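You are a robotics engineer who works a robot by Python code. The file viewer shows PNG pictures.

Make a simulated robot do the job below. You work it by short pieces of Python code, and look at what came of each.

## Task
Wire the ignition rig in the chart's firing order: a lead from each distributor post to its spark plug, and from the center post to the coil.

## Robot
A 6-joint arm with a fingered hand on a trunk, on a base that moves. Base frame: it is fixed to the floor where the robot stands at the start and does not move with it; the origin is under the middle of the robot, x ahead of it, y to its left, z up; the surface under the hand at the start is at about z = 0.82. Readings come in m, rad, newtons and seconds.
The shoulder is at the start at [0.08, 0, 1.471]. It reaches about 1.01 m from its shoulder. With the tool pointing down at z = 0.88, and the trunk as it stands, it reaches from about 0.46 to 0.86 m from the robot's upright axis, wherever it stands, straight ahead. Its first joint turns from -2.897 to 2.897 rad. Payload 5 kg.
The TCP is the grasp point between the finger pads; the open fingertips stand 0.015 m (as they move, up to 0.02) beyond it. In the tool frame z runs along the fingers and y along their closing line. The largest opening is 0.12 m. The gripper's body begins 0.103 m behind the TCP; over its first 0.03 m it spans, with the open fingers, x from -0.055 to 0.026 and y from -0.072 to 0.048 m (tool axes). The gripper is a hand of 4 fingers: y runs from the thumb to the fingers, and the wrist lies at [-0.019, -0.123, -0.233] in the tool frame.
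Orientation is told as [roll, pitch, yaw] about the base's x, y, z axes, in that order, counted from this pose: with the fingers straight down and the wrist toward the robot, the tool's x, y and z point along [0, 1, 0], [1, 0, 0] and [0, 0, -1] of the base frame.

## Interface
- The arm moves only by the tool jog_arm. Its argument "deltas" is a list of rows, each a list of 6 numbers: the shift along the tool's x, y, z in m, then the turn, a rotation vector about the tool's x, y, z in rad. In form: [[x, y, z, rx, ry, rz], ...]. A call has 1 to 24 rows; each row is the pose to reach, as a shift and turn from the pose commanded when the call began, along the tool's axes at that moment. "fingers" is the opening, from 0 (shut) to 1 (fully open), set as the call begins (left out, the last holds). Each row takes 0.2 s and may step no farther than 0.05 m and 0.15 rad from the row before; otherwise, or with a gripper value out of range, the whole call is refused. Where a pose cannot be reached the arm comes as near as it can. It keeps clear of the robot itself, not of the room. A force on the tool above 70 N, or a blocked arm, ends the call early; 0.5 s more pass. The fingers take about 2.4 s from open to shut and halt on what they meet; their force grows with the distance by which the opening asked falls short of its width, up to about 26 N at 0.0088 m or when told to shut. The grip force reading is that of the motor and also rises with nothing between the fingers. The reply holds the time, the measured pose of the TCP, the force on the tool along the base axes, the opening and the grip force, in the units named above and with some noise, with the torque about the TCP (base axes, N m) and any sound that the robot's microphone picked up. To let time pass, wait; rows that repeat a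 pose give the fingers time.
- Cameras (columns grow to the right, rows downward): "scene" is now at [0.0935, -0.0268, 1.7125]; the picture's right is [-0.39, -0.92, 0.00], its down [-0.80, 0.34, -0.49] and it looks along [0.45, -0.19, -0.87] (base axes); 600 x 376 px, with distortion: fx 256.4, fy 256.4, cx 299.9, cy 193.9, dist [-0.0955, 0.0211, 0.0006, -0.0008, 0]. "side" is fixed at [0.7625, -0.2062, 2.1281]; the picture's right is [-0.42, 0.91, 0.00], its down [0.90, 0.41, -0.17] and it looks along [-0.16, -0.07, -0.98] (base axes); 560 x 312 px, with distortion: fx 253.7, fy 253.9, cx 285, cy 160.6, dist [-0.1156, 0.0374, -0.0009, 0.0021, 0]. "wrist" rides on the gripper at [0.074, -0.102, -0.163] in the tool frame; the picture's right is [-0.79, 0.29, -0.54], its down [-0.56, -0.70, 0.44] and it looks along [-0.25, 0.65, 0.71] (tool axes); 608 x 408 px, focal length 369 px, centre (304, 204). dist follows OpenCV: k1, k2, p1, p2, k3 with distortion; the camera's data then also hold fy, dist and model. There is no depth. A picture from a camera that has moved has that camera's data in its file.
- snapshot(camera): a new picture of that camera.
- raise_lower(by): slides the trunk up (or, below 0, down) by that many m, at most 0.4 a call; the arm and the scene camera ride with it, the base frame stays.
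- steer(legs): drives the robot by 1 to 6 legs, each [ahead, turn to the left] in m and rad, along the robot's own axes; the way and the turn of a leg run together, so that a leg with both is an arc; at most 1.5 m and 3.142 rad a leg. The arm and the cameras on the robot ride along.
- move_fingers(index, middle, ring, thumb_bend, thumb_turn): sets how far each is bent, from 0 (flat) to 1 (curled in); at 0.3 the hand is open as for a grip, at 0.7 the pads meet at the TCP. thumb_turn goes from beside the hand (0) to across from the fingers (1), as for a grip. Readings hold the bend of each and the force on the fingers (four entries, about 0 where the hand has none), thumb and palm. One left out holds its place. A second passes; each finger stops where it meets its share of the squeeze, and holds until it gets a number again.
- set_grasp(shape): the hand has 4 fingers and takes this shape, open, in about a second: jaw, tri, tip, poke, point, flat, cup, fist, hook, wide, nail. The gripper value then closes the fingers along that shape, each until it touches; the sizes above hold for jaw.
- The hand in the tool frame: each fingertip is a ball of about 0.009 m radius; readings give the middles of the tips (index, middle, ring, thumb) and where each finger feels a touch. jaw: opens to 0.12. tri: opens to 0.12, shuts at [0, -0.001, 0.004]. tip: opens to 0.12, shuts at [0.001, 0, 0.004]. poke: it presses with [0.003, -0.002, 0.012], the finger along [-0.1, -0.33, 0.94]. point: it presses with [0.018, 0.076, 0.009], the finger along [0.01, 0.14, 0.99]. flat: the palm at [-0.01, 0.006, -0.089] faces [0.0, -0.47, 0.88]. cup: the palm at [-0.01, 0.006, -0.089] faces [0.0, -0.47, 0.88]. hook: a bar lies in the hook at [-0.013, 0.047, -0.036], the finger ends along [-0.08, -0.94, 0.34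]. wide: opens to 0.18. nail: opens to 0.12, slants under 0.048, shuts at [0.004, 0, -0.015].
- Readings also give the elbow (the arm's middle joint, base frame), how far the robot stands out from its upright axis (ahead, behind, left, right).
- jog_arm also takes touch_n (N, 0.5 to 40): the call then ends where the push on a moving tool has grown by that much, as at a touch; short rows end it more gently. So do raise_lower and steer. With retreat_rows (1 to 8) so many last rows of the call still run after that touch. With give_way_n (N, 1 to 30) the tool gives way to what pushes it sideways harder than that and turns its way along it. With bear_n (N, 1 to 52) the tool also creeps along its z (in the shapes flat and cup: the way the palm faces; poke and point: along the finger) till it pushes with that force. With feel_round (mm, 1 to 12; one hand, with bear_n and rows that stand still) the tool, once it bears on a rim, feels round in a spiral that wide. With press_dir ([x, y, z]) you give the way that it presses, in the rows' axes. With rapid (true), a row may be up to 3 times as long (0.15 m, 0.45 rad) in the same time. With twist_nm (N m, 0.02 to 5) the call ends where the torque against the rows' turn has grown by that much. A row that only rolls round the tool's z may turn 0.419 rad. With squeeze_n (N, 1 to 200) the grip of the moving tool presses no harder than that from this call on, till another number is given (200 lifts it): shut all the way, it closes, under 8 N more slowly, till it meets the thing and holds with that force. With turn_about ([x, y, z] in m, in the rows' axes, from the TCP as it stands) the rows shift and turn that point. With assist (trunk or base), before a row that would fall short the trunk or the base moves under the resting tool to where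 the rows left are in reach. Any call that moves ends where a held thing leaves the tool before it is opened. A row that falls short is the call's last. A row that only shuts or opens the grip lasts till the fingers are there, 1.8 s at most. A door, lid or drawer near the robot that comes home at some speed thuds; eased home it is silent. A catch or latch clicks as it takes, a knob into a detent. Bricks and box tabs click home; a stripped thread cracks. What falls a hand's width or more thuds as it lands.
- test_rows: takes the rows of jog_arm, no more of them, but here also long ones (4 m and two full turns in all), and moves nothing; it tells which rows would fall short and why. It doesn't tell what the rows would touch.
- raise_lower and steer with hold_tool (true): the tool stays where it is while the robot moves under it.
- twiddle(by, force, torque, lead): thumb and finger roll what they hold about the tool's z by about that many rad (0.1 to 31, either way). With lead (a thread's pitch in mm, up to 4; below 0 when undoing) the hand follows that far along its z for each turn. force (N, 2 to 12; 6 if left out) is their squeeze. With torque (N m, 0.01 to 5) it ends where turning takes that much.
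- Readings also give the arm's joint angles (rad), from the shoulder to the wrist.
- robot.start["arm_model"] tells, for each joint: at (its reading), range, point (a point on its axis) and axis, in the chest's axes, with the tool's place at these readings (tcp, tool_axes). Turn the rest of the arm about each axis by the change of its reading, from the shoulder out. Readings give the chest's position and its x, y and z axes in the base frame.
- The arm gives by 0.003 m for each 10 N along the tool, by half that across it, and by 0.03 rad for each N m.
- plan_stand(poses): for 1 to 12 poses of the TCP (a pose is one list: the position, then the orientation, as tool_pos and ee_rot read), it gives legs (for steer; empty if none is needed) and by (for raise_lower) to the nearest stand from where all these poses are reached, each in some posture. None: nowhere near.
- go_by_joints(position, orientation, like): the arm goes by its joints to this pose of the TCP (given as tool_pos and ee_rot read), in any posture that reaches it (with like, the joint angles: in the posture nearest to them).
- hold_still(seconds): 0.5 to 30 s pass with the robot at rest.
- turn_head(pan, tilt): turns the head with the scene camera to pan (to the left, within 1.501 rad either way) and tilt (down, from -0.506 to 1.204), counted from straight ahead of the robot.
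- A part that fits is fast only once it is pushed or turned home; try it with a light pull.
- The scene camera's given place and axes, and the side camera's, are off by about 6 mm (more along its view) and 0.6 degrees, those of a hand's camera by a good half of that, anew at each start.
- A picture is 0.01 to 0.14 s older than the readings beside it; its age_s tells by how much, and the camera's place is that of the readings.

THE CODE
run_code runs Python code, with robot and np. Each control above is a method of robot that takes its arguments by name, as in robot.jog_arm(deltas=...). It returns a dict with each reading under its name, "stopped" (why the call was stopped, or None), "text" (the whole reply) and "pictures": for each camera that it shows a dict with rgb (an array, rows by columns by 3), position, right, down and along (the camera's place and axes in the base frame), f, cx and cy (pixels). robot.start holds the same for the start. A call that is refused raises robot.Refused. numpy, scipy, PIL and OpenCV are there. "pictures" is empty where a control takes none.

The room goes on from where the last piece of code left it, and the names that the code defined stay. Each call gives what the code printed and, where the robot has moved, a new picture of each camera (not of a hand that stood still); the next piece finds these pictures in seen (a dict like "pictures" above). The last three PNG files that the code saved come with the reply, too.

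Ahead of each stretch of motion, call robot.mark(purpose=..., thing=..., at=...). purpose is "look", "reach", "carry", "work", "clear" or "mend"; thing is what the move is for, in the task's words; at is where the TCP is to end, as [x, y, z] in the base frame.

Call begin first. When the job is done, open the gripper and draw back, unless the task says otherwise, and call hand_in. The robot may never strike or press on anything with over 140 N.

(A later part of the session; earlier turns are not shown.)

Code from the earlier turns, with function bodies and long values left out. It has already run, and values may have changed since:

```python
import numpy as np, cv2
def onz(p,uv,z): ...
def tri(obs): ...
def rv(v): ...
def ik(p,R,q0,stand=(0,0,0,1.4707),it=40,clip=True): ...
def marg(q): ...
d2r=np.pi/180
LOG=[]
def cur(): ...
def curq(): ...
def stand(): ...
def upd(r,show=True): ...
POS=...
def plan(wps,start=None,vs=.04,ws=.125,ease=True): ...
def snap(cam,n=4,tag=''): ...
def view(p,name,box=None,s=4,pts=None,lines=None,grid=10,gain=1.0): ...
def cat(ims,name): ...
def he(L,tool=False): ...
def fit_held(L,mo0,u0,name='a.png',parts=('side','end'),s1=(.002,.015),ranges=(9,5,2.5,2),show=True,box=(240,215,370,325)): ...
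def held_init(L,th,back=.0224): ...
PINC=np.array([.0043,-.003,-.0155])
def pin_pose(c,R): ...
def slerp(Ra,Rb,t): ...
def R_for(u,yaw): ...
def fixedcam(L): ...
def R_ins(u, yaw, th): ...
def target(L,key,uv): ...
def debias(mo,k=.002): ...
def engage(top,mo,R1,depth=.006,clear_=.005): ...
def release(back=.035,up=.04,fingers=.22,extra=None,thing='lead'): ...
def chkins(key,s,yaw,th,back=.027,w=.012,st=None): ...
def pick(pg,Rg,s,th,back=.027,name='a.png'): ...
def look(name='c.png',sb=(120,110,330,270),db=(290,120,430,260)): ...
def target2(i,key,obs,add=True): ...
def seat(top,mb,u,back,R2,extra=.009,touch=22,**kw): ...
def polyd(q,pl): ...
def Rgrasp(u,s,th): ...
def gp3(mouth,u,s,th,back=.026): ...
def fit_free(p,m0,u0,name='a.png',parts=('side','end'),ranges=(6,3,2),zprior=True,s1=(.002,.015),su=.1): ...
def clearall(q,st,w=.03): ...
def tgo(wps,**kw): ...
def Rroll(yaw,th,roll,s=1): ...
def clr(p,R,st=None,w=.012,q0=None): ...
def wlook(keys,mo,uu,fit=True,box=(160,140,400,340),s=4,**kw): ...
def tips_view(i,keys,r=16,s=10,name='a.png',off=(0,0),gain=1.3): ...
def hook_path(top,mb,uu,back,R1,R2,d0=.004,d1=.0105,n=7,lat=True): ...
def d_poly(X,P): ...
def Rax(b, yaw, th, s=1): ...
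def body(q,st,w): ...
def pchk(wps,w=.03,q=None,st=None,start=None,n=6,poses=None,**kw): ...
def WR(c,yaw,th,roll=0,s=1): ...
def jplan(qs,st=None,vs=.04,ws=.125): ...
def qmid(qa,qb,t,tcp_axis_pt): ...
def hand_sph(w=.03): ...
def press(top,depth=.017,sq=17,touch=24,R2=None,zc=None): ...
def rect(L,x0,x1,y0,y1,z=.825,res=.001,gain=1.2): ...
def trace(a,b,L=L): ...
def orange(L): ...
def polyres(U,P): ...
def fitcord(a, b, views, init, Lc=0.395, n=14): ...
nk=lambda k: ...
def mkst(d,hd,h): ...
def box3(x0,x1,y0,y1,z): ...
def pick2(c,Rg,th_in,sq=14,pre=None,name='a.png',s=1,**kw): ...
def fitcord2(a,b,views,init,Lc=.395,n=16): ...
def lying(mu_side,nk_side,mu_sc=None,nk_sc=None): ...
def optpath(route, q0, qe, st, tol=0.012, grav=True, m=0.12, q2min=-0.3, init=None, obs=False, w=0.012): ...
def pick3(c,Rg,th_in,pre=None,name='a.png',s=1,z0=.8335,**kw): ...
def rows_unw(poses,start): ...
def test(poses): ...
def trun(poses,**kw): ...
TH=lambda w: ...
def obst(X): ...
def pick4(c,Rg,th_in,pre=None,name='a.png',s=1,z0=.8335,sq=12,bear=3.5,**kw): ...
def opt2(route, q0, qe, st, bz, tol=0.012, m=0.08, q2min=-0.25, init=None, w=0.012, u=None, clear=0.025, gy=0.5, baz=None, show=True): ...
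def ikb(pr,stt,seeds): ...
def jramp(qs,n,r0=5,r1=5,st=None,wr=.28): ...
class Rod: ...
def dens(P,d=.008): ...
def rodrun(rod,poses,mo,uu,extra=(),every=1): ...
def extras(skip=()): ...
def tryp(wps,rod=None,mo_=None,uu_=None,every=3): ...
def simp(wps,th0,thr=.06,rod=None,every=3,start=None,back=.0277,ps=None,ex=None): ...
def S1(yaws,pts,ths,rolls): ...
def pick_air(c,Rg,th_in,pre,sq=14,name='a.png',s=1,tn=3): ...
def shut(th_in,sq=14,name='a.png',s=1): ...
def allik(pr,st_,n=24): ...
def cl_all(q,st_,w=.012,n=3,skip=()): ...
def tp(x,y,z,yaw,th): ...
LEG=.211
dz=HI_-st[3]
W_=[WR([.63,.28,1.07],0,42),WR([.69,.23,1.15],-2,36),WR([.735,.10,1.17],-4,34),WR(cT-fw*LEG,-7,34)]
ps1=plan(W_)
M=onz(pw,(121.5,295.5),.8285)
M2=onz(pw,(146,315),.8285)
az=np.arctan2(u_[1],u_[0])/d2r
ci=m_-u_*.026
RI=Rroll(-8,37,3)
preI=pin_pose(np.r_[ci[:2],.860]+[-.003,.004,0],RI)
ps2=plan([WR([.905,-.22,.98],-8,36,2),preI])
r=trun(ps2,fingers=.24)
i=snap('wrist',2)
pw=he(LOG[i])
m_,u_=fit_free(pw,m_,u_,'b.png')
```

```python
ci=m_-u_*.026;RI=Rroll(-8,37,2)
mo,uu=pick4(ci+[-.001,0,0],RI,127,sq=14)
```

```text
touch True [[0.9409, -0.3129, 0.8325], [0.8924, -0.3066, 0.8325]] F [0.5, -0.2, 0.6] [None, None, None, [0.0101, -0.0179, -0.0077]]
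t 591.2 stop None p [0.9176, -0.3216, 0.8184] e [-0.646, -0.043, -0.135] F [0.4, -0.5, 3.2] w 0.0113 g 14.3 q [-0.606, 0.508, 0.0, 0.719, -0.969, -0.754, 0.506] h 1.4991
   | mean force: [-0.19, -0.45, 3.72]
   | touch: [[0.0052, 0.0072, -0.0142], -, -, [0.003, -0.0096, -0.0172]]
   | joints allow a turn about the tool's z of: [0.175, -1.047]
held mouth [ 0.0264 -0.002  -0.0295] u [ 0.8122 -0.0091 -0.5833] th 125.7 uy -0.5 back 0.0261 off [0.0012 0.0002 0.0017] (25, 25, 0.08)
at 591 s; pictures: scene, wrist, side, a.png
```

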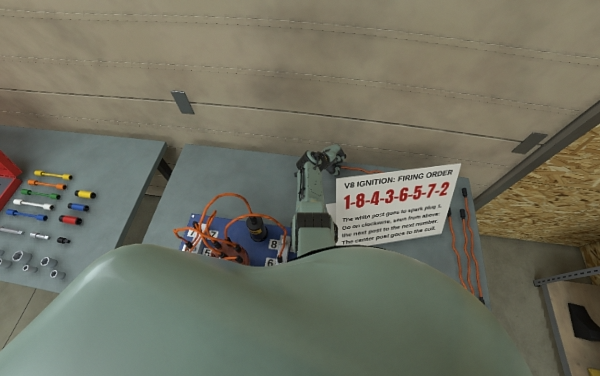

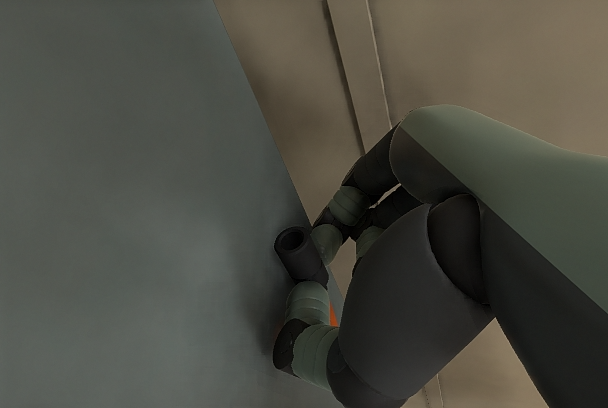

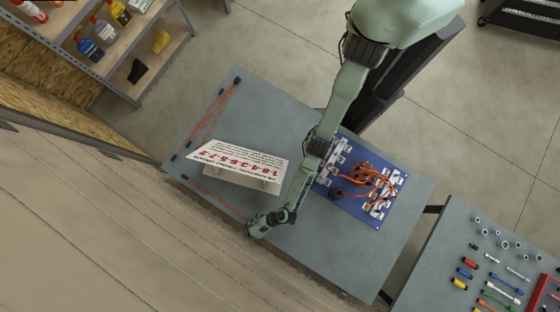

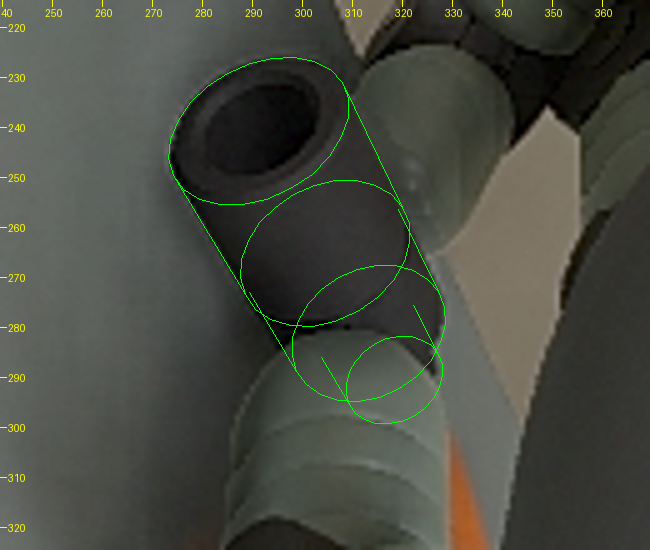

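```python
p,R=cur();c0=p+R@PINC;st=stand()
W_=[pin_pose(c0+[0,.001,.012],R),WR([.91,-.275,.91],-8,36,1),WR([.895,-.20,1.03],-7,35),WR([.87,-.14,1.17],-5,34),WR([.85,-.115,1.29],-4,33)]
q=curq();Q=[q]
for w_ in W_:
    q,e=ik(*w_,q,st);Q.append(q);print(q.round(2),round(e,4),cl_all(q,st,.012,2,skip=('table',)))
for dB in (.0,-.05,-.1):
    stC=mkst(dB,-34.5,1.5);q_,e=ik(*W_[-1],q,stC);print(dB,q_.round(2),round(e,4),cl_all(q_,stC,.012,2))
    for c,yw in [((.72,-.12,1.29),10),((.58,-.15,1.29),35),((.47,-.21,1.29),55),((.42,-.25,1.28),65),((.42,-.25,1.16),68),((.37,-.42,1.05),75),((.30,-.60,.85),85)]:
        q_,e=ik(*WR(c,yw,35),q_,stC);print('    ',c,q_.round(2),round(e,4),round(marg(q_),2),cl_all(q_,stC,.012,2,skip=('table',)))
```

```text
[-0.61  0.49  0.79 -0.92 -0.79  0.45] 0.0 [('door', (13, 1)), ('chart', (29, 29))]
[-0.66  0.41  1.14 -0.75 -1.03  0.21] 0.0 [('door', (22, 1)), ('cC', (32, 33))]
[-0.79  0.42  1.5  -0.68 -1.39  0.04] 0.0 [('cC', (23, 33)), ('door', (47, 1))]
[-0.91  0.53  1.77 -0.71 -1.72 -0.14] 0.0 [('cC', (48, 34)), ('door', (81, 1))]
[-0.96  0.71  1.89 -0.77 -1.96 -0.32] 0.0 [('cC', (51, 34)), ('cB', (100, 34))]
0.0 [-0.66  1.04  1.13 -0.53 -1.5  -0.22] 0.0 [('door', (105, 1)), ('cB', (182, 33))]
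     (0.72, -0.12, 1.29) [-0.62  0.72  1.84 -0.37 -1.75 -0.59] 0.0 0.26 [('cH', (151, 34)), ('d7', (159, 34))]
     (0.58, -0.15, 1.29) [-0.36  0.52  2.34  0.17 -2.01 -0.92] 0.0011 0.0 [('cC', (190, 24)), ('d7', (192, 34))]
     (0.47, -0.21, 1.29) [ 0.09  0.48  2.49  0.89 -2.01 -1.04] 0.0692 0.0 [('p2', (242, 34)), ('cC', (252, 0))]
     (0.42, -0.25, 1.28) [ 0.32  0.47  2.43  1.22 -2.01 -1.16] 0.0854 0.0 [('p2', (273, 34)), ('cC', (285, 0))]
     (0.42, -0.25, 1.16) [ 0.32  0.18  2.31  1.01 -2.01 -1.61] 0.0187 0.0 [('cC', (192, 1)), ('p6', (242, 0))]
     (0.37, -0.42, 1.05) [ 0.62  0.34  1.68  0.97 -2.01 -2.25] 0.0301 0.0 [('chartback', (249, 24)), ('chart', (255, 24))]
     (0.3, -0.6, 0.85) [ 0.79  0.66  0.68  0.62 -1.87 -2.87] 0.0981 0.14 [('chart', (282, 22)), ('chartback', (309, 22))]
-0.05 [-0.61  1.16  0.85 -0.52 -1.35 -0.18] 0.0 [('door', (105, 1)), ('cB', (211, 33))]
     (0.72, -0.12, 1.29) [-0.57  0.79  1.68 -0.33 -1.65 -0.59] 0.0 0.35 [('cH', (171, 34)), ('cC', (179, 33))]
     (0.58, -0.15, 1.29) [-0.32  0.57  2.2   0.2  -1.92 -0.95] 0.0 0.09 [('cC', (190, 24)), ('d7', (212, 34))]
     (0.47, -0.21, 1.29) [ 0.07  0.53  2.33  0.82 -2.01 -1.14] 0.0394 0.0 [('cC', (240, 0)), ('p2', (256, 34))]
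     (0.42, -0.25, 1.28) [ 0.28  0.52  2.28  1.11 -2.01 -1.27] 0.065 0.0 [('cC', (278, 0)), ('p2', (284, 34))]
     (0.42, -0.25, 1.16) [ 0.28  0.27  2.17  0.97 -2.01 -1.65] 0.0 0.0 [('cC', (192, 0)), ('p6', (237, 0))]
     (0.37, -0.42, 1.05) [ 0.56  0.44  1.53  0.94 -2.01 -2.28] 0.0005 0.0 [('chartback', (256, 24)), ('chart', (261, 22))]
     (0.3, -0.6, 0.85) [ 0.74  0.76  0.53  0.61 -1.81 -2.89] 0.1254 0.11 [('chart', (294, 22)), ('chartback', (318, 22))]
-0.1 [-0.58  1.44  0.24 -0.56 -1.04 -0.03] 0.007 [('door', (108, 1)), ('cB', (250, 16))]
     (0.72, -0.12, 1.29) [-0.52  0.87  1.49 -0.3  -1.55 -0.59] 0.0 0.46 [('cH', (196, 33)), ('cC', (201, 33))]
     (0.58, -0.15, 1.29) [-0.28  0.64  2.04  0.22 -1.83 -0.99] 0.0 0.18 [('cC', (190, 24)), ('cB', (215, 1))]
     (0.47, -0.21, 1.29) [ 0.06  0.58  2.17  0.77 -2.01 -1.22] 0.01 0.0 [('cC', (232, 0)), ('p2', (275, 34))]
     (0.42, -0.25, 1.28) [ 0.24  0.58  2.12  1.03 -2.01 -1.36] 0.0417 0.0 [('cC', (271, 0)), ('p2', (301, 34))]
     (0.42, -0.25, 1.16) [ 0.25  0.36  2.01  0.93 -1.95 -1.68] 0.0 0.05 [('cC', (192, 0)), ('p6', (237, 0))]
     (0.37, -0.42, 1.05) [ 0.51  0.54  1.35  0.91 -1.93 -2.31] 0.0 0.08 [('chartback', (256, 24)), ('chart', (261, 22))]
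     (0.3, -0.6, 0.85) [ 0.7   0.78  0.53  0.61 -1.8  -2.87] 0.1471 0.13 [('chart', (309, 22)), ('board', (310, 1))]
at 591 s; pictures: none, as the robot has not moved
```

```python
def best(pr,st_,n=6,w=.012,skip=('table',)):
    qs=[x for x in allik(pr,st_,n) if x[2]>.25 and x[4]<0]
    if not qs: return None
    q=max(qs,key=marg);return q.round(2).tolist(),round(float(marg(q)),2),cl_all(q,st_,w,1,skip=skip)
for S2 in [(-.10,-.27,28*d2r,1.55),(-.06,-.30,28*d2r,1.55)]:
    print(S2)
    for nm,pr in [('hang',WR([.55,-.12,1.29],3,33)),('hang2',WR([.50,-.2,1.28],-50,10)),('land',WR([.45,-.25,1.27],-85,0)),('mid',WR([.45,-.4,1.05],-110,10)),('lay',WR([.43,-.63,.85],-135,18)),('lay',WR([.40,-.63,.85],-145,10)),
      ('pickL',WR([.38,-.25,.83],10,-30)),('G',WR([.382,-.78,.83],-98,-30,0,-1)),('G',WR([.382,-.78,.83],-98,0,0,-1)),('E',WR([.286,-.724,.83],-98,0,0,-1)),
      ('tailR',WR([.42,-.24,.83],0,-35,0,-1)),('p8',WR(np.array(POS['p8'])+[0,0,.008],0,50,0,-1)),('p4',WR(np.array(POS['p4'])+[0,0,.008],-8,50,0,-1)),('p2',WR(np.array(POS['p2'])+[0,0,.008],-8,50,0,-1)),
      ('d4',WR(np.array(POS['d4'])+[0,0,.008],30,60)),('d8',WR(np.array(POS['d8'])+[0,0,.008],55,60)),('d1',WR(np.array(POS['d1'])+[0,0,.008],82,60)),('d2',WR(np.array(POS['d2'])+[0,0,.008],125,60)),('p1',WR(np.array(POS['p1'])+[0,0,.008],45,60))]:
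        print('  ',nm,best(pr,S2,skip=('table',nm)))
```

```text
(-0.1, -0.27, 0.4886921905584123, 1.55)
   hang ([0.07, 0.6, 1.89, -0.71, -1.87, -0.27], 0.14, [('cC', (179, 24))])
   hang2 None
   land None
   mid None
   lay None
   lay None
   pickL ([0.97, 0.01, 1.27, 0.86, -1.13, -0.81], 0.87, [('board', (88, 24))])
   G None
   G None
   E ([1.36, 0.32, 0.98, -0.59, -0.92, 1.11], 0.95, [('chart', (249, 16))])
   tailR ([0.2, -0.04, 1.36, -0.86, -0.94, 0.47], 1.07, [('p2', (26, 16))])
   p8 ([0.58, 0.33, 0.93, 1.12, -0.83, -0.4], 0.9, [('p6', (15, 3))])
   p4 ([0.51, -0.12, 1.5, 0.96, -0.71, -0.12], 1.03, [('p6', (13, 20))])
   p2 ([0.48, -0.29, 1.64, 0.97, -0.68, -0.12], 0.87, [('p4', (26, 0))])
   d4 ([-0.45, 0.48, 0.96, -1.18, -1.24, 0.34], 0.76, [('cD', (-4, 25))])
   d8 ([-0.42, 0.15, 1.44, -1.01, -0.89, -0.06], 1.12, [('cD', (0, 24))])
   d1 ([-0.19, -0.07, 1.7, -0.2, -0.48, -1.02], 0.87, [('d8', (10, 24))])
   d2 ([0.29, 0.07, 1.54, 1.11, -1.19, -2.58], 0.42, [('d7', (1, 19))])
   p1 None
(-0.06, -0.3, 0.4886921905584123, 1.55)
   hang ([-0.03, 0.57, 1.97, -0.78, -1.93, -0.26], 0.07, [('cC', (179, 24))])
   hang2 None
   land None
   mid None
   lay None
   lay None
   pickL ([0.95, -0.12, 1.4, 0.85, -1.12, -0.78], 0.89, [('board', (88, 24))])
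   G None
   G ([1.31, 0.54, 0.61, -0.68, -0.83, 1.27], 0.57, [('chartback', (169, 16))])
   E ([1.39, 0.17, 1.19, -0.56, -0.96, 1.04], 1.04, [('chart', (249, 16))])
   tailR ([0.07, -0.1, 1.43, -0.88, -1.03, 0.56], 0.97, [('p2', (26, 16))])
   p8 None
   p4 ([0.41, -0.22, 1.58, 0.92, -0.63, -0.03], 0.94, [('p6', (13, 20))])
   p2 ([0.33, -0.37, 1.7, 0.91, -0.54, -0.01], 0.78, [('p4', (26, 0))])
   d4 ([-0.54, 0.49, 0.94, -1.18, -1.32, 0.38], 0.68, [('cD', (-4, 25))])
   d8 ([-0.53, 0.16, 1.43, -1.06, -0.99, 0.02], 1.02, [('cD', (0, 24))])
   d1 ([-0.33, -0.09, 1.72, -0.45, -0.52, -0.74], 0.85, [('d8', (10, 24))])
   d2 None
   p1 None
at 591 s; pictures: none, as the robot has not moved
```

```python
S2=(-.08,-.29,28*d2r,1.55)
res_=[]
for c in [(.42,-.62,.85),(.36,-.62,.85)]:
  want=np.array([np.cos(-82*d2r)*np.cos(.25),np.sin(-82*d2r)*np.cos(.25),np.sin(.25)])
  for yaw in range(-170,-60,15):
    for th in (-20,-10,0,10,20,30):
      for ro in (-30,-15,0):
        R_=Rroll(yaw,th,ro);ang=np.arccos((R_@uu)@want)/d2r
        if ang>50: continue
        q=ikb(pin_pose(c,R_),S2,[[.8,.5,.9,-.6,-1.5,2.],[.8,.3,1.2,-.8,-1.3,1.5]])
        if q is not None and marg(q)>.08 and q[2]>.4: res_.append((round(ang),c,yaw,th,ro,q.round(2).tolist(),cl_all(q,S2,.03,1)))
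res_.sort(key=lambda r_:r_[0])
for r_ in res_[:14]: print(r_)
```

```text
(5, (0.36, -0.62, 0.85), -170, 20, -30, [1.33, 0.55, 0.74, 0.02, -1.61, 1.93], [('table', (7, 24))])
(9, (0.42, -0.62, 0.85), -155, 10, -30, [1.22, 0.6, 0.66, -0.06, -1.45, 1.9], [('table', (8, 24))])
(9, (0.36, -0.62, 0.85), -155, 10, -30, [1.29, 0.43, 0.97, -0.08, -1.57, 1.81], [('table', (8, 24))])
(9, (0.36, -0.62, 0.85), -155, 20, -30, [1.31, 0.58, 0.69, -0.05, -1.58, 1.7], [('table', (7, 24))])
(11, (0.36, -0.62, 0.85), -170, 10, -15, [1.2, 0.58, 0.68, -0.21, -1.63, 2.2], [('table', (13, 24))])
(13, (0.42, -0.62, 0.85), -170, 10, -30, [1.22, 0.59, 0.69, -0.02, -1.47, 2.14], [('table', (8, 24))])
(13, (0.36, -0.62, 0.85), -170, 10, -30, [1.3, 0.42, 0.98, -0.03, -1.59, 2.07], [('table', (8, 24))])
(14, (0.36, -0.62, 0.85), -155, 10, -15, [1.18, 0.53, 0.77, -0.29, -1.61, 1.97], [('table', (13, 24))])
(16, (0.42, -0.62, 0.85), -155, 0, -30, [1.19, 0.46, 0.91, -0.11, -1.43, 2.03], [('table', (8, 24))])
(16, (0.36, -0.62, 0.85), -155, 0, -30, [1.26, 0.32, 1.14, -0.11, -1.5, 1.94], [('table', (8, 24))])
(20, (0.42, -0.62, 0.85), -140, 0, -30, [1.2, 0.46, 0.92, -0.12, -1.4, 1.76], [('table', (8, 24))])
(20, (0.42, -0.62, 0.85), -140, 10, -30, [1.21, 0.62, 0.64, -0.11, -1.42, 1.65], [('table', (8, 24))])
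(20, (0.36, -0.62, 0.85), -140, 0, -30, [1.28, 0.32, 1.14, -0.12, -1.47, 1.67], [('table', (8, 24))])
(20, (0.36, -0.62, 0.85), -140, 10, -30, [1.28, 0.44, 0.95, -0.12, -1.54, 1.56], [('table', (8, 24))])
at 591 s; pictures: none, as the robot has not moved
```

```python
W_=[pin_pose(c0+[0,.001,.012],R),WR([.91,-.275,.91],-8,36,1),WR([.895,-.20,1.02],-7,34),WR([.875,-.135,1.14],-5,31),WR([.86,-.105,1.245],-4,28)]
q=curq();Q=[q]
for w_ in W_:
    q,e=ik(*w_,q,st);Q.append(q)
ps=jramp(Q,24,r0=4,r1=7);pchk(None,poses=ps,w=.012)
robot.mark(purpose='carry',thing='lead for plug 4, to the free table right of the board',at=[.38,-.62,.85])
r=trun(ps)
i1,i2=look('c.png',sb=(230,60,450,260),db=(200,150,400,290))
```

```text
max step 0.026 0.015
rows 24 bad [] marg 0.1 jump 0.11 q2min 0.41 [('table', (2, 24, 0)), ('door', (13, 1, 1)), ('cC', (22, 33, 10)), ('chart', (29, 29, 0)), ('chartback', (84, 15, 0)), ('cB', (88, 32, 13))] qend [-0.94  0.65  1.86 -0.66 -1.9  -0.18]
t 596.2 stop None p [0.8626, -0.1173, 1.2357] e [-0.493, 0.004, -0.075] F [-0.4, -0.5, -0.1] w 0.0102 g 7.0 q [-0.932, 0.651, 0.0, 1.855, -0.665, -1.908, -0.187] h 1.4992
   | touch: [[0.0057, 0.0073, -0.0154], -, -, [0.0032, -0.01, -0.0157]]
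   | joints allow a turn about the tool's z of: [1.047, -0.349]
at 597 s; pictures: scene, wrist, side, c.png
```

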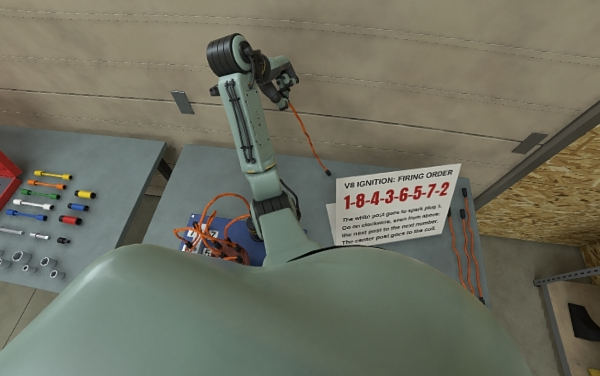

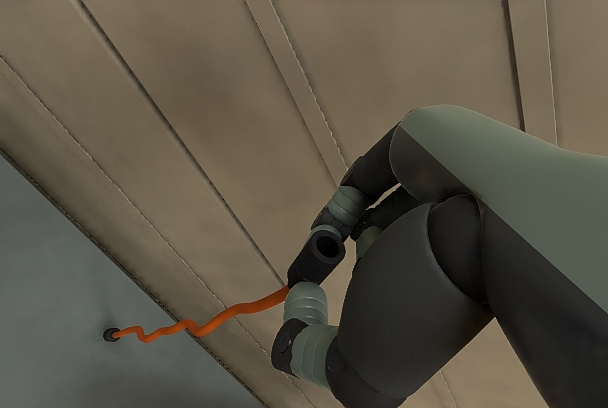

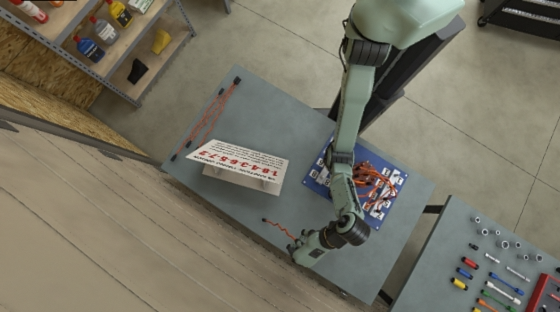

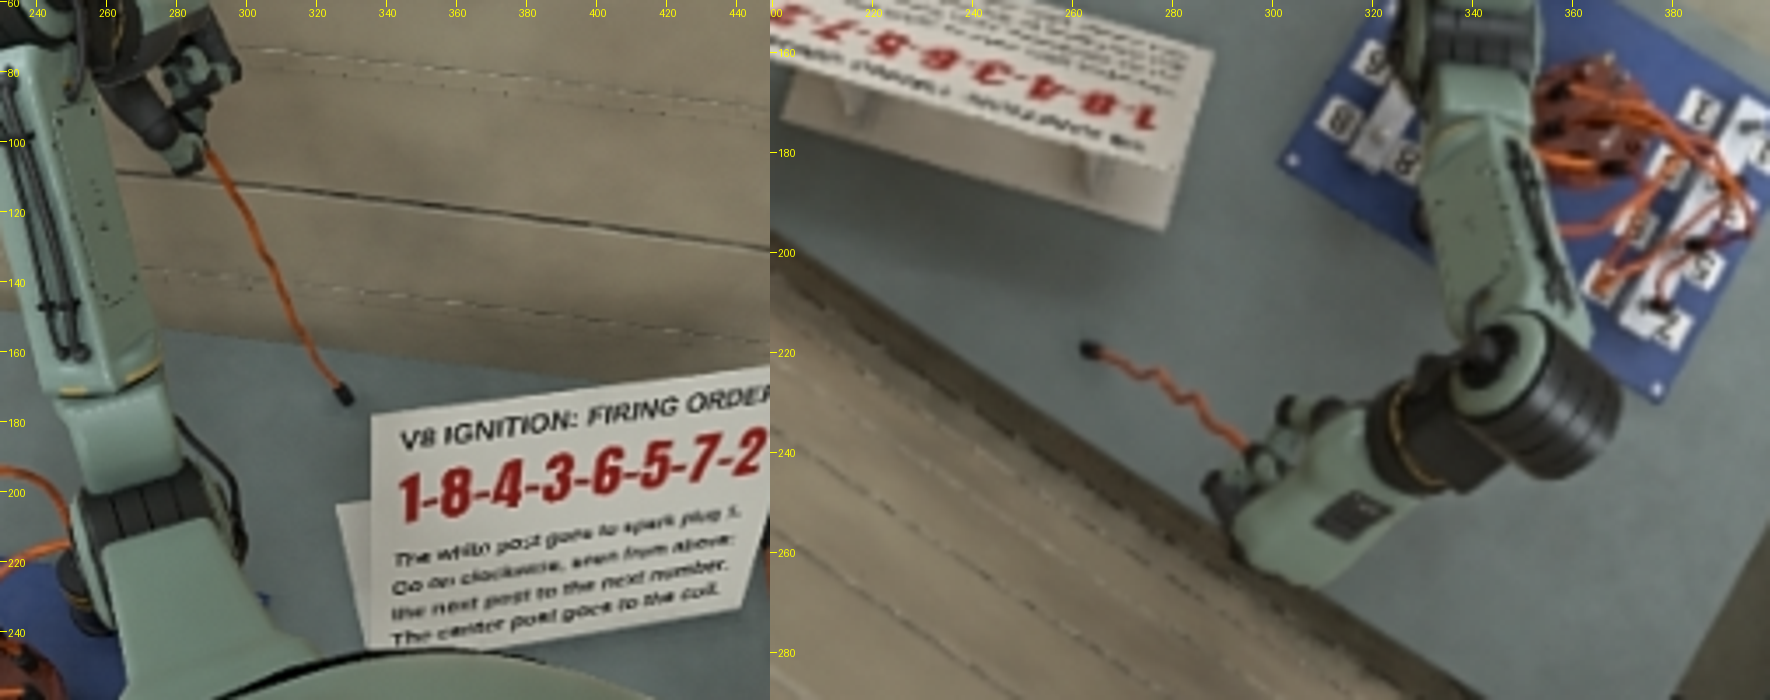

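```python
r=upd(robot.raise_lower(by=.055))
st=stand();p,R=cur()
for a in (0,20,40,58.5):
    q,e=ik(p,R,curq() if a==0 else q,(st[0],st[1],st[2]+a*d2r,st[3]));print(a,q.round(2),round(e,4),cl_all(q,(st[0],st[1],st[2]+a*d2r,st[3]),.012,2))
r=upd(robot.steer(legs=[[0,58.5*d2r]],hold_tool=True));print(stand())
i=snap('wrist',2);pw=he(LOG[i])
i1,i2=look('c.png',sb=(0,0,600,376),db=(200,150,400,290))
```

```text
t 598.3 stop None p [0.8636, -0.1166, 1.2884] e [-0.493, 0.004, -0.075] F [-0.2, 0.5, -0.1] w 0.0101 g 5.6 q [-0.934, 0.653, 0.0, 1.854, -0.667, -1.908, -0.187] h 1.5546
   | touch: [[0.0056, 0.0066, -0.0155], -, -, [0.0045, -0.0087, -0.0167]]
0 [-0.93  0.65  1.85 -0.67 -1.9  -0.18] 0.0 [('cC', (93, 34)), ('door', (94, 1))]
20 [-0.55  0.62  1.92 -0.65 -1.92 -0.23] 0.0 [('cC', (81, 34)), ('door', (94, 1))]
40 [-0.14  0.6   1.95 -0.62 -1.92 -0.26] 0.0 [('cC', (75, 34)), ('door', (94, 1))]
58.5 [ 0.23  0.61  1.95 -0.58 -1.9  -0.29] 0.0 [('cC', (74, 34)), ('door', (94, 1))]
t 607.2 stop None p [0.863, -0.1223, 1.2895] e [-0.491, 0.004, -0.08] F [-1.1, -0.1, -0.3] w 0.0101 g 6.0 q [0.236, 0.609, 0.0, 1.951, -0.578, -1.901, -0.291] h 1.5547
   | touch: [[0.005, 0.0067, -0.0146], -, -, [0.0039, -0.0092, -0.0163]]
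(0.1998, -0.1366, np.float64(0.4131376142557763), 1.5547)
at 608 s; pictures: scene, wrist, side
```

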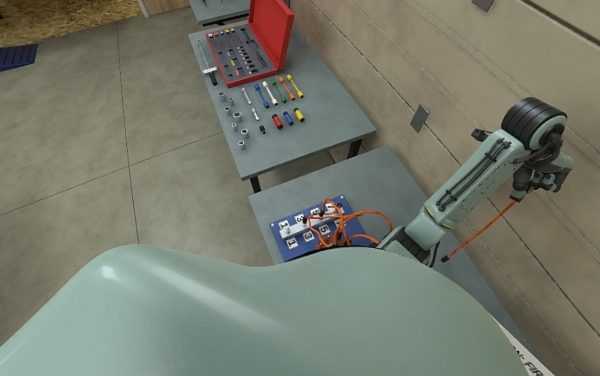

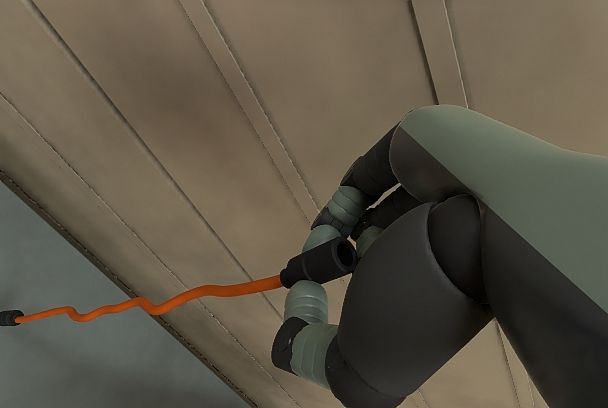

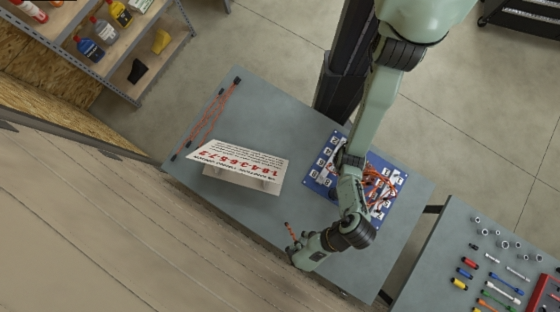

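```python
mo,uu,_=fit_held(LOG[i],*held_init(LOG[i],182*d2r,.024),'a.png',ranges=(14,8,4,2),box=(250,205,390,325))
S,D=fixedcam(LOG[i1]),fixedcam(LOG[i2])
print(tri([(S,(445,259)),(D,(286.5,223.5))]));p,R=cur();print(p+R@PINC,R@uu)
```

```text
held mouth [ 0.0031  0.0005 -0.0409] u [-0.1736  0.0876 -0.9809] th -170.0 uy 5.0 back 0.0252 off [ 0.0032  0.0004 -0.0005] (22, 25, 0.15)
(array([ 0.8448, -0.1586,  0.8605]), [0.0006371928294547965, 0.0006371928294547495])
[ 0.8609 -0.111   1.3012] [0.1158 0.3011 0.9465]
at 608 s; pictures: a.png
```

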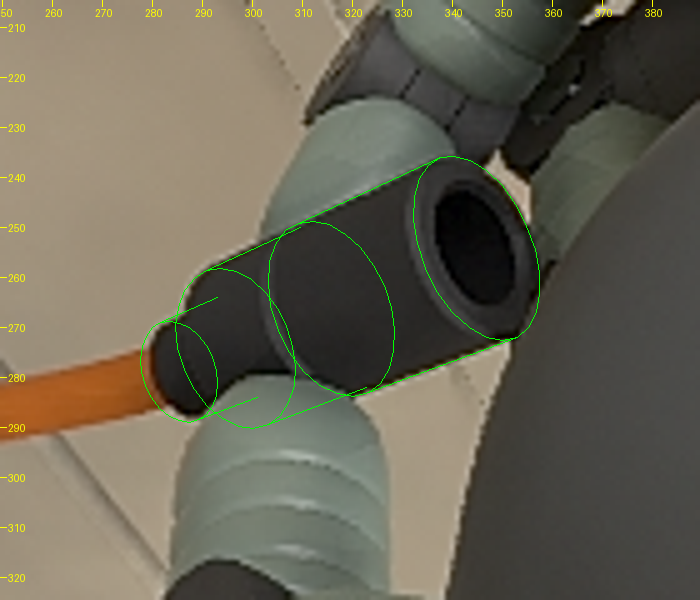

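```python
r=upd(robot.steer(legs=[[-.319,9.3*d2r]]));st=stand();print(st)
p,R=cur();c0=p+R@PINC;print(c0)
q=curq();Q=[q]
for c,yw,th,ro in [((.47,-.20,1.30),2,15,0),((.39,-.215,1.30),0,0,0),((.39,-.215,1.30),0,0,8),((.39,-.215,1.30),0,0,16)]:
    q_,e=ik(*WR(c,yw,th,ro),q,st);print(c,q_.round(2),round(e,4),round(marg(q_),2))
i=snap('wrist',1);mo,uu,_=fit_held(LOG[i],mo,uu,'a.png',box=(250,205,390,325))
```

```text
t 613.3 stop None p [0.5726, -0.1655, 1.2903] e [-0.491, 0.001, 0.085] F [0.4, 0.3, -0.5] w 0.0101 g 6.3 q [0.236, 0.609, 0.0, 1.951, -0.578, -1.901, -0.291] h 1.5538
   | touch: [[0.0053, 0.007, -0.0155], -, -, [0.0043, -0.0088, -0.0178]]
(-0.0786, -0.287, np.float64(0.5757715609776577), 1.5538)
[ 0.5687 -0.1547  1.3019]
(0.47, -0.2, 1.3) [ 0.37  0.47  2.34 -0.37 -2.01 -0.23] 0.0583 0.0
(0.39, -0.215, 1.3) [ 0.56  0.4   2.57 -0.02 -2.01  0.  ] 0.1322 0.0
(0.39, -0.215, 1.3) [ 0.56  0.27  2.57 -0.02 -2.01  0.  ] 0.0443 0.0
(0.39, -0.215, 1.3) [ 0.55  0.14  2.57 -0.02 -1.95  0.01] 0.0767 0.0
held mouth [ 0.0032  0.0003 -0.0411] u [-0.1726  0.08   -0.9817] th -170.0 uy 4.6 back 0.0253 off [ 0.0033  0.0004 -0.0005] (22, 25, 0.13)
at 614 s; pictures: scene, wrist, side, a.png
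```

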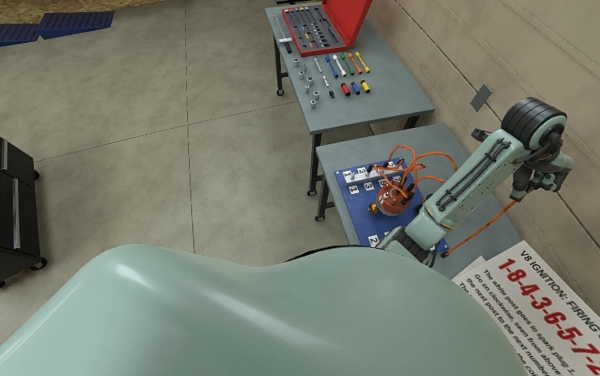

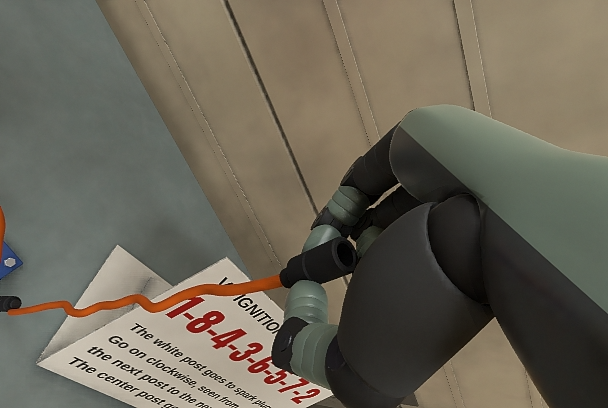

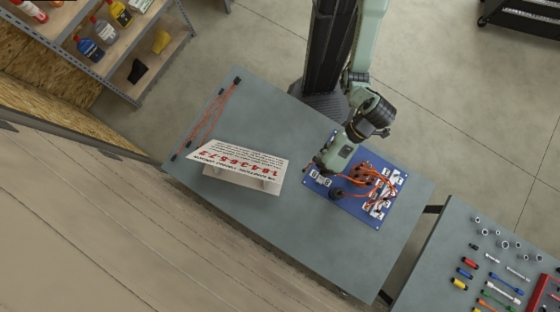

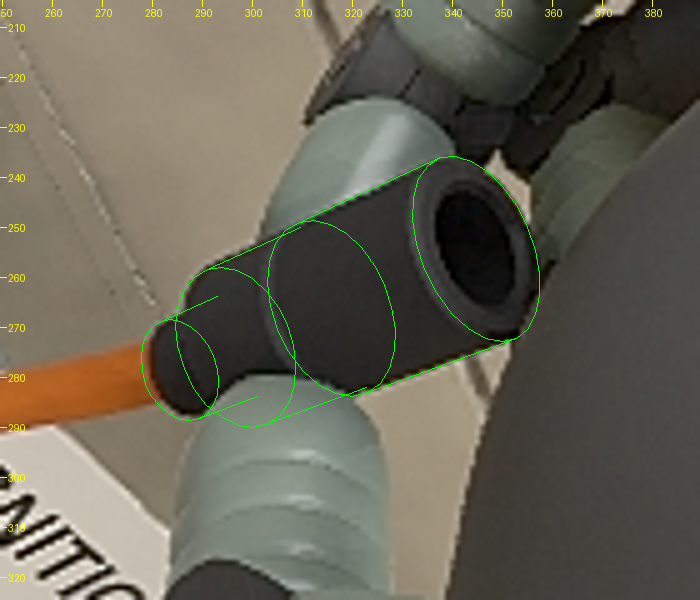

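```python
for th in (10,22):
  for ro in (0,8,14):
    q=curq();last=None
    for x in np.arange(.56,.38,-.01):
        q,e=ik(*WR([x,-.215,1.285],0,th,ro),q,st)
        if e>1e-3 or marg(q)<.05: break
        last=(round(x,2),q.round(2).tolist())
    print(th,ro,last)
for h in (1.45,1.41):
  st_=(st[0],st[1],st[2],h)
  for c,yw,th,ro in [((.44,-.33,1.08),-5,-5,4),((.38,-.48,.95),-12,-25,0),((.32,-.62,.868),-20,-42,0),((.34,-.64,.868),-20,-42,0)]:
    print(h,c,best(WR(c,yw,th,ro),st_,w=.03,skip=()))
```

```text
10 0 None
10 8 (np.float64(0.49), [0.45, 0.37, 2.36, -0.24, -1.94, -0.11])
10 14 (np.float64(0.46), [0.44, 0.25, 2.49, -0.26, -1.86, -0.09])
22 0 (np.float64(0.54), [0.37, 0.52, 2.09, -0.46, -1.96, -0.25])
22 8 (np.float64(0.45), [0.3, 0.31, 2.44, -0.54, -1.95, -0.25])
22 14 (np.float64(0.44), [0.28, 0.22, 2.51, -0.56, -1.84, -0.2])
1.45 (0.44, -0.33, 1.08) ([0.93, 0.12, 2.32, 0.25, -1.75, -0.11], 0.24, [('chart', (178, 20))])
1.45 (0.38, -0.48, 0.95) ([1.49, 0.1, 1.85, 0.7, -1.61, -0.4], 0.4, [('table', (120, 24))])
1.45 (0.32, -0.62, 0.868) ([1.82, 0.36, 1.12, 0.93, -1.56, -0.69], 0.45, [('table', (28, 22))])
1.45 (0.34, -0.64, 0.868) ([1.8, 0.44, 0.99, 0.94, -1.51, -0.72], 0.49, [('table', (28, 22))])
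1.41 (0.44, -0.33, 1.08) ([0.93, 0.2, 2.37, 0.26, -1.88, -0.08], 0.12, [('chart', (178, 20))])
1.41 (0.38, -0.48, 0.95) ([1.49, 0.13, 1.93, 0.71, -1.7, -0.32], 0.31, [('table', (120, 24))])
1.41 (0.32, -0.62, 0.868) ([1.82, 0.35, 1.26, 0.94, -1.64, -0.59], 0.37, [('table', (28, 22))])
1.41 (0.34, -0.64, 0.868) ([1.8, 0.42, 1.15, 0.93, -1.59, -0.61], 0.41, [('table', (28, 22))])
at 614 s; pictures: none, as the robot has not moved
```

```python
q=curq();q1,e=ik(*WR([.51,-.19,1.295],3,24,5),q,st);q2,e2=ik(*WR([.455,-.215,1.288],0,22,9.5),q1,st);print(q1.round(2),q2.round(2),e,e2)
ps=jramp([q,q1,q2],12,r0=5,r1=6);pchk(None,poses=ps,w=.012)
r=trun(ps)
r=upd(robot.raise_lower(by=-.12))
r=upd(robot.turn_head(pan=-.62,tilt=1.08))
i=snap('wrist',2)
i1,i2=look('c.png',sb=(200,100,420,280),db=(240,80,380,200))
```

```text
[ 0.29  0.45  2.23 -0.53 -1.93 -0.27] [ 0.3   0.3   2.44 -0.54 -1.93 -0.24] 1.9696327458973757e-08 1.1303691295527592e-08
max step 0.02 0.033
rows 12 bad [] marg 0.07 jump 0.08 q2min 0.3 [('cC', (205, 24, 0)), ('cB', (241, 0, 0)), ('chart', (244, 24, 0)), ('cH', (287, 16, 0)), ('coil', (292, 24, 0)), ('d7', (296, 33, 0))] qend [ 0.3   0.3   2.44 -0.54 -1.93 -0.24]
t 618.6 stop None p [0.4612, -0.2212, 1.2748] e [-0.386, -0.162, 0.0] F [-0.1, -0.6, 0.0] w 0.0081 g 9.9 q [0.297, 0.307, 0.0, 2.436, -0.545, -1.929, -0.237] h 1.5542
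   | touch: [[0.005, 0.0081, -0.0152], -, -, [0.0045, -0.0087, -0.0169]]
   | joints allow a turn about the tool's z of: [1.047, -0.175]
t 620.8 stop None p [0.4604, -0.2218, 1.1572] e [-0.386, -0.162, 0.0] F [-0.4, -0.2, -0.9] w 0.0082 g 10.0 q [0.295, 0.307, 0.0, 2.436, -0.546, -1.93, -0.239] h 1.4341
   | touch: [[0.0048, 0.0078, -0.0157], -, -, [0.0046, -0.0082, -0.0175]]
t 622.6 stop None p [0.4589, -0.2225, 1.1569] e [-0.387, -0.16, 0.0] F [-0.1, 0.2, 0.2] w 0.0082 g 9.7 q [0.295, 0.307, 0.0, 2.436, -0.546, -1.93, -0.239] h 1.4341
   | touch: [[0.0052, 0.0064, -0.015], -, -, [0.004, -0.0091, -0.0159]]
at 623 s; pictures: scene, wrist, side, c.png
```

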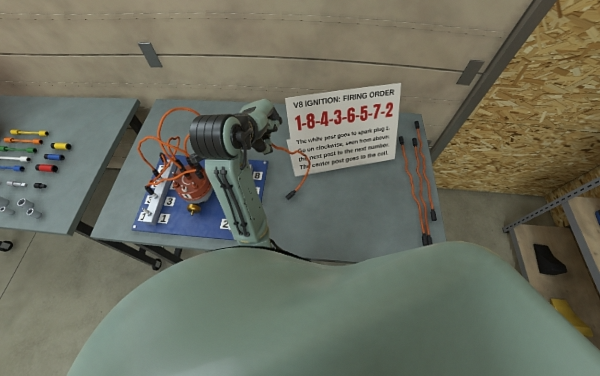

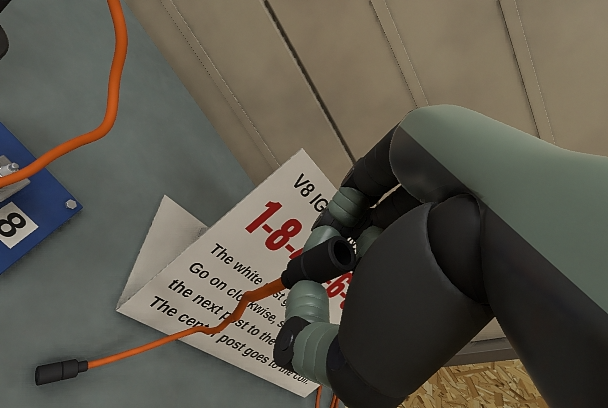

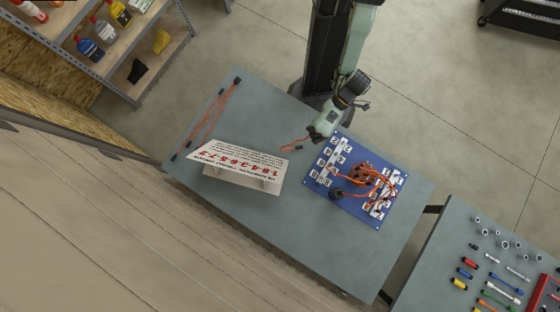

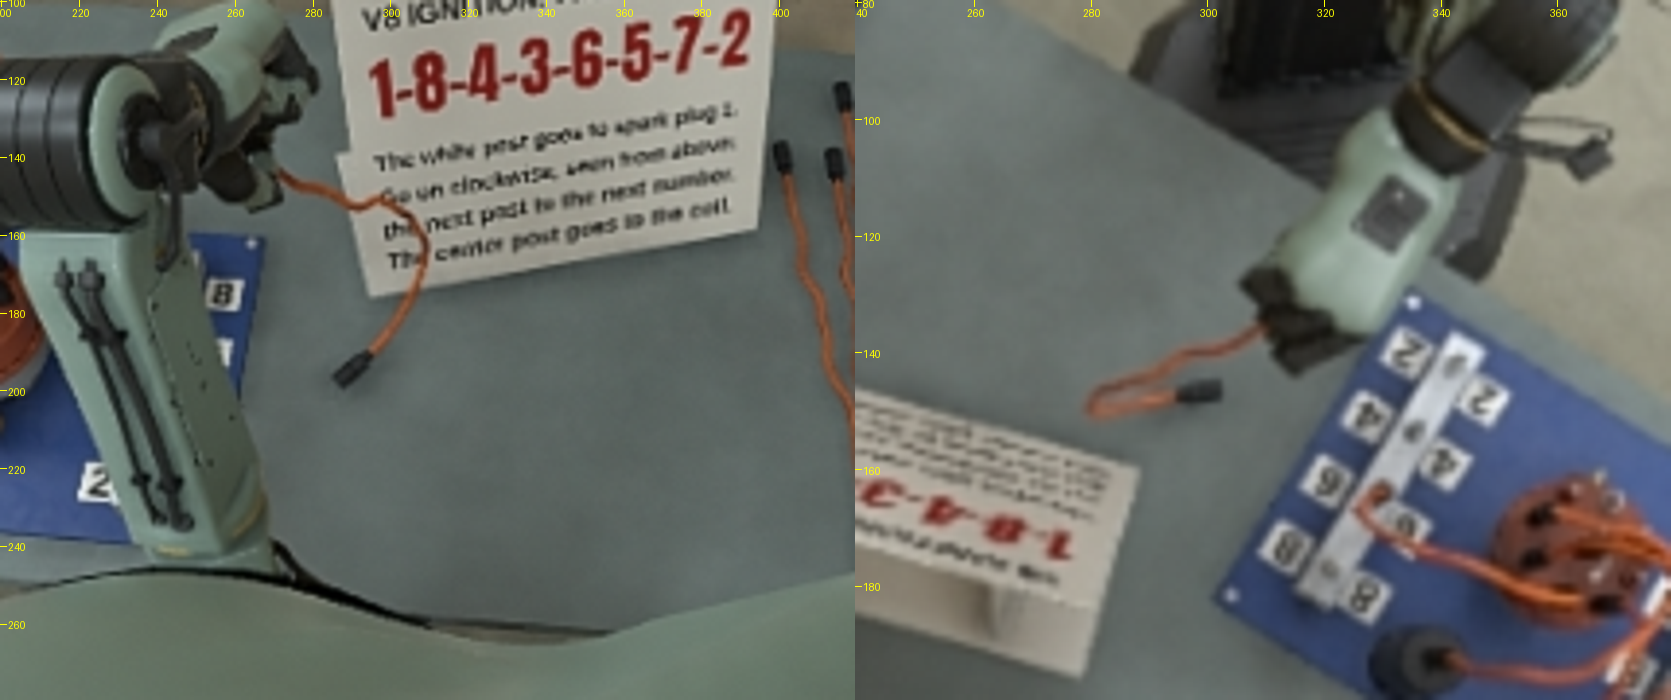

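```python
import linecache,re
ks=sorted([k for k in linecache.cache if re.fullmatch(r'code\d+',str(k))],key=lambda k:int(k[4:]))
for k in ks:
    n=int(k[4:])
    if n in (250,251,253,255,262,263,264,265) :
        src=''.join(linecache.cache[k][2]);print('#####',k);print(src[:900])
print([(j,round(L['t']),L['cam']) for j,L in enumerate(LOG) if L['cam']=='side' and 440<L['t']<530])
```

```text
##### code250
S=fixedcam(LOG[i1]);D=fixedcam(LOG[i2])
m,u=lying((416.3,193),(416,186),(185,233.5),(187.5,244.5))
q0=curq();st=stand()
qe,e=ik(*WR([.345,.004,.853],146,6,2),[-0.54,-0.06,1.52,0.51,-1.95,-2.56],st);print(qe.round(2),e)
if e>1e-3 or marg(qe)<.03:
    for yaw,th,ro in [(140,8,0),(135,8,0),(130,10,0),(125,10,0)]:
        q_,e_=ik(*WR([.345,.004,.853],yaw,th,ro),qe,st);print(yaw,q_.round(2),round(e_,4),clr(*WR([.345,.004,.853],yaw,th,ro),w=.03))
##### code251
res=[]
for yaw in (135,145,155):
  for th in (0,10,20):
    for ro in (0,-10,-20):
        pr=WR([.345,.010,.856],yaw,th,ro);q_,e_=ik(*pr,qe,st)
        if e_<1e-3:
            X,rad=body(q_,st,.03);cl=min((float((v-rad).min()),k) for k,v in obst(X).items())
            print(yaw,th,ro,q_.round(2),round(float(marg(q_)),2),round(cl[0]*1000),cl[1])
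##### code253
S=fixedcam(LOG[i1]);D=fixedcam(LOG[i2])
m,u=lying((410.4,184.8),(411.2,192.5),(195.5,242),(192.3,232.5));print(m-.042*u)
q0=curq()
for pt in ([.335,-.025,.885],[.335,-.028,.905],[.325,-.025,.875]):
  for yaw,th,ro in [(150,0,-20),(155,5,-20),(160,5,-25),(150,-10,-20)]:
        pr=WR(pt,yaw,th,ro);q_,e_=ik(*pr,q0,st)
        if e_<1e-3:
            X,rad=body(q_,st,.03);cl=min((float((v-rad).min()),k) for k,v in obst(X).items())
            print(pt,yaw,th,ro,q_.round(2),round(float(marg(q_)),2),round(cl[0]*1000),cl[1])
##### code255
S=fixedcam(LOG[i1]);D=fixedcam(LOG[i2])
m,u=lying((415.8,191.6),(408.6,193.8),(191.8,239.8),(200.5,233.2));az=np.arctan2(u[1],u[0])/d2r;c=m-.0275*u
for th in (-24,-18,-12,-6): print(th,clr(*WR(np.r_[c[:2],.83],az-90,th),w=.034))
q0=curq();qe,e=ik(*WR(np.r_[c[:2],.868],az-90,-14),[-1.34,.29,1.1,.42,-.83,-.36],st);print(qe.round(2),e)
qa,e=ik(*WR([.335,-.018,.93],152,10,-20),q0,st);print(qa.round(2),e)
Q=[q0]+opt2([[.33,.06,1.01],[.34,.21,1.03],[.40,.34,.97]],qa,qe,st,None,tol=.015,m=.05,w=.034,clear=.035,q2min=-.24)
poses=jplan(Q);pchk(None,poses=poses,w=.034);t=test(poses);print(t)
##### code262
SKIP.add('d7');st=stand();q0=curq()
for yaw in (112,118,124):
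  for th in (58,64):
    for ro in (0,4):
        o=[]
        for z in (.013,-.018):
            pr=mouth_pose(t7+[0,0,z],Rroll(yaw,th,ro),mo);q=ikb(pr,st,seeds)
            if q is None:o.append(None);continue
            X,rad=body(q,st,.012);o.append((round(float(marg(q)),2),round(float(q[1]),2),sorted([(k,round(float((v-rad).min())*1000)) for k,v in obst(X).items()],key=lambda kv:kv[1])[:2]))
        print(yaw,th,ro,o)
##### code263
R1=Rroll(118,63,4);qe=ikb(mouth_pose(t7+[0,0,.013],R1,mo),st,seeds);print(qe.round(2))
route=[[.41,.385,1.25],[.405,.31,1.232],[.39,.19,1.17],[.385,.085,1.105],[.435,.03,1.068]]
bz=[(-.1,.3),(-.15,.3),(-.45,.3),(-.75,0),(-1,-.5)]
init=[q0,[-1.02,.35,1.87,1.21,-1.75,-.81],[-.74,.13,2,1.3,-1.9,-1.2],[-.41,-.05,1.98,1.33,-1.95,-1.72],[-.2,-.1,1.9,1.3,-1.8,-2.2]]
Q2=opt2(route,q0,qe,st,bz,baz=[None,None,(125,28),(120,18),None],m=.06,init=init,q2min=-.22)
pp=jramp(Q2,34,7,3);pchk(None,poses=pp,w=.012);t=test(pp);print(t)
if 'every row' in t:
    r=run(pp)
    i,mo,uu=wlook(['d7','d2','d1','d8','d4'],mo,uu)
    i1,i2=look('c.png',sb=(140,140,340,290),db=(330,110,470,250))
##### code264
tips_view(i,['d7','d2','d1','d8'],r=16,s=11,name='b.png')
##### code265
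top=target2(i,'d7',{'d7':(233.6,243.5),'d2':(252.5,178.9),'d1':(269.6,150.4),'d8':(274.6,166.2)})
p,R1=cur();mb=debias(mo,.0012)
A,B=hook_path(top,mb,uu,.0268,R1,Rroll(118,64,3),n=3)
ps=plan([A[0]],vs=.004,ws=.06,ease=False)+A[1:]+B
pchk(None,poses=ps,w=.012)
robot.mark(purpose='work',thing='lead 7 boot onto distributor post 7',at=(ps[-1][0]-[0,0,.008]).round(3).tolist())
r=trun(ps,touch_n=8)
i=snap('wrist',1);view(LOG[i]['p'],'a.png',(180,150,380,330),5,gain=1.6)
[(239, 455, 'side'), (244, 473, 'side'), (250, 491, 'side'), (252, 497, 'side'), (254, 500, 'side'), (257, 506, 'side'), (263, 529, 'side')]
at 623 s; pictures: none, as the robot has not moved
```

```python
S,D=fixedcam(LOG[i1]),fixedcam(LOG[i2]);pw=he(LOG[i])
a=view(LOG[i]['p'],None,(20,330,140,400),8,grid=10,gain=1.4);b=view(LOG[i1]['p'],None,(280,170,315,205),16,grid=5);c=view(LOG[i2]['p'],None,(275,135,310,160),16,grid=5);cat([a,b,c],'a.png')
for nm,w_,s_,d_ in [('mouth',(37,376),(286.3,197.8),(302.2,146.5)),('neck',(87,365.5),(295,190.8),(294.5,147.5))]:
    print(nm,tri([(pw,w_),(S,s_),(D,d_)]),tri([(pw,w_),(D,d_)])[0])
```

```text
mouth (array([ 0.453 , -0.2469,  0.8327]), [0.002824366651778006, 0.001143468670375988, 0.002037033686003046]) [ 0.453  -0.2478  0.8312]
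neck (array([ 0.477 , -0.2806,  0.8421]), [0.002619369532361619, 0.0019041891310276197, 0.0017619205586107826]) [ 0.4775 -0.2812  0.8433]
at 623 s; pictures: none, as the robot has not moved
```

```python
print([(j,round(L['t']),L['tag']) for j,L in enumerate(LOG) if L['cam']=='wrist' and L['t']<260])
```

```text
[(2, 0, 'start'), (5, 4, ''), (6, 6, 'Agrasp'), (7, 7, 'Agrasp2'), (8, 9, 'Aclosed'), (9, 9, 'Alift'), (10, 11, 'Alift'), (13, 13, 'nail'), (14, 16, 'nail'), (15, 18, 'nail'), (16, 20, 'lift'), (17, 22, 'lift'), (18, 27, 'lift'), (21, 32, 'toP3a'), (22, 34, 'aboveP3'), (23, 36, 'engage'), (24, 38, 'pivot'), (25, 39, 'press'), (26, 41, 'afterP3'), (27, 46, 'aboveB'), (28, 51, 'picked'), (29, 51, 'picked'), (30, 53, 'lift'), (31, 59, 'aboveCoil'), (32, 59, 'aboveCoil'), (35, 69, 'aboveCoil'), (36, 72, 'engage'), (37, 74, 'seat'), (38, 75, 'seat'), (41, 78, ''), (42, 83, 'aboveAt'), (43, 87, 'picked'), (44, 94, 'carry'), (47, 100, 'carry'), (50, 104, 'carry'), (53, 107, 'aboveD3'), (56, 108, 'engage'), (57, 110, 'engage'), (58, 112, 'seat'), (61, 115, ''), (70, 123, ''), (73, 128, 'aboveA2'), (74, 128, ''), (77, 130, 'aboveA2'), (78, 134, 'picked'), (79, 138, 'aboveP3'), (82, 139, 'engage'), (83, 141, 'seat'), (86, 149, 'aboveC'), (87, 152, 'picked'), (88, 153, 'picked'), (89, 158, 'carry'), (94, 158, ''), (95, 168, ''), (98, 176, ''), (99, 178, ''), (102, 183, ''), (105, 183, ''), (107, 185, ''), (108, 185, ''), (110, 193, ''), (113, 193, ''), (114, 197, ''), (116, 197, ''), (118, 199, ''), (119, 199, ''), (120, 199, ''), (123, 201, ''), (124, 202, ''), (125, 203, ''), (126, 204, ''), (127, 205, ''), (128, 209, ''), (131, 209, ''), (132, 212, ''), (135, 215, ''), (136, 217, ''), (137, 219, ''), (142, 234, ''), (145, 236, ''), (147, 240, 'picked'), (148, 243, ''),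 (149, 247, ''), (152, 249, ''), (155, 252, ''), (156, 253, ''), (157, 256, '')]
at 623 s; pictures: none, as the robot has not moved
```

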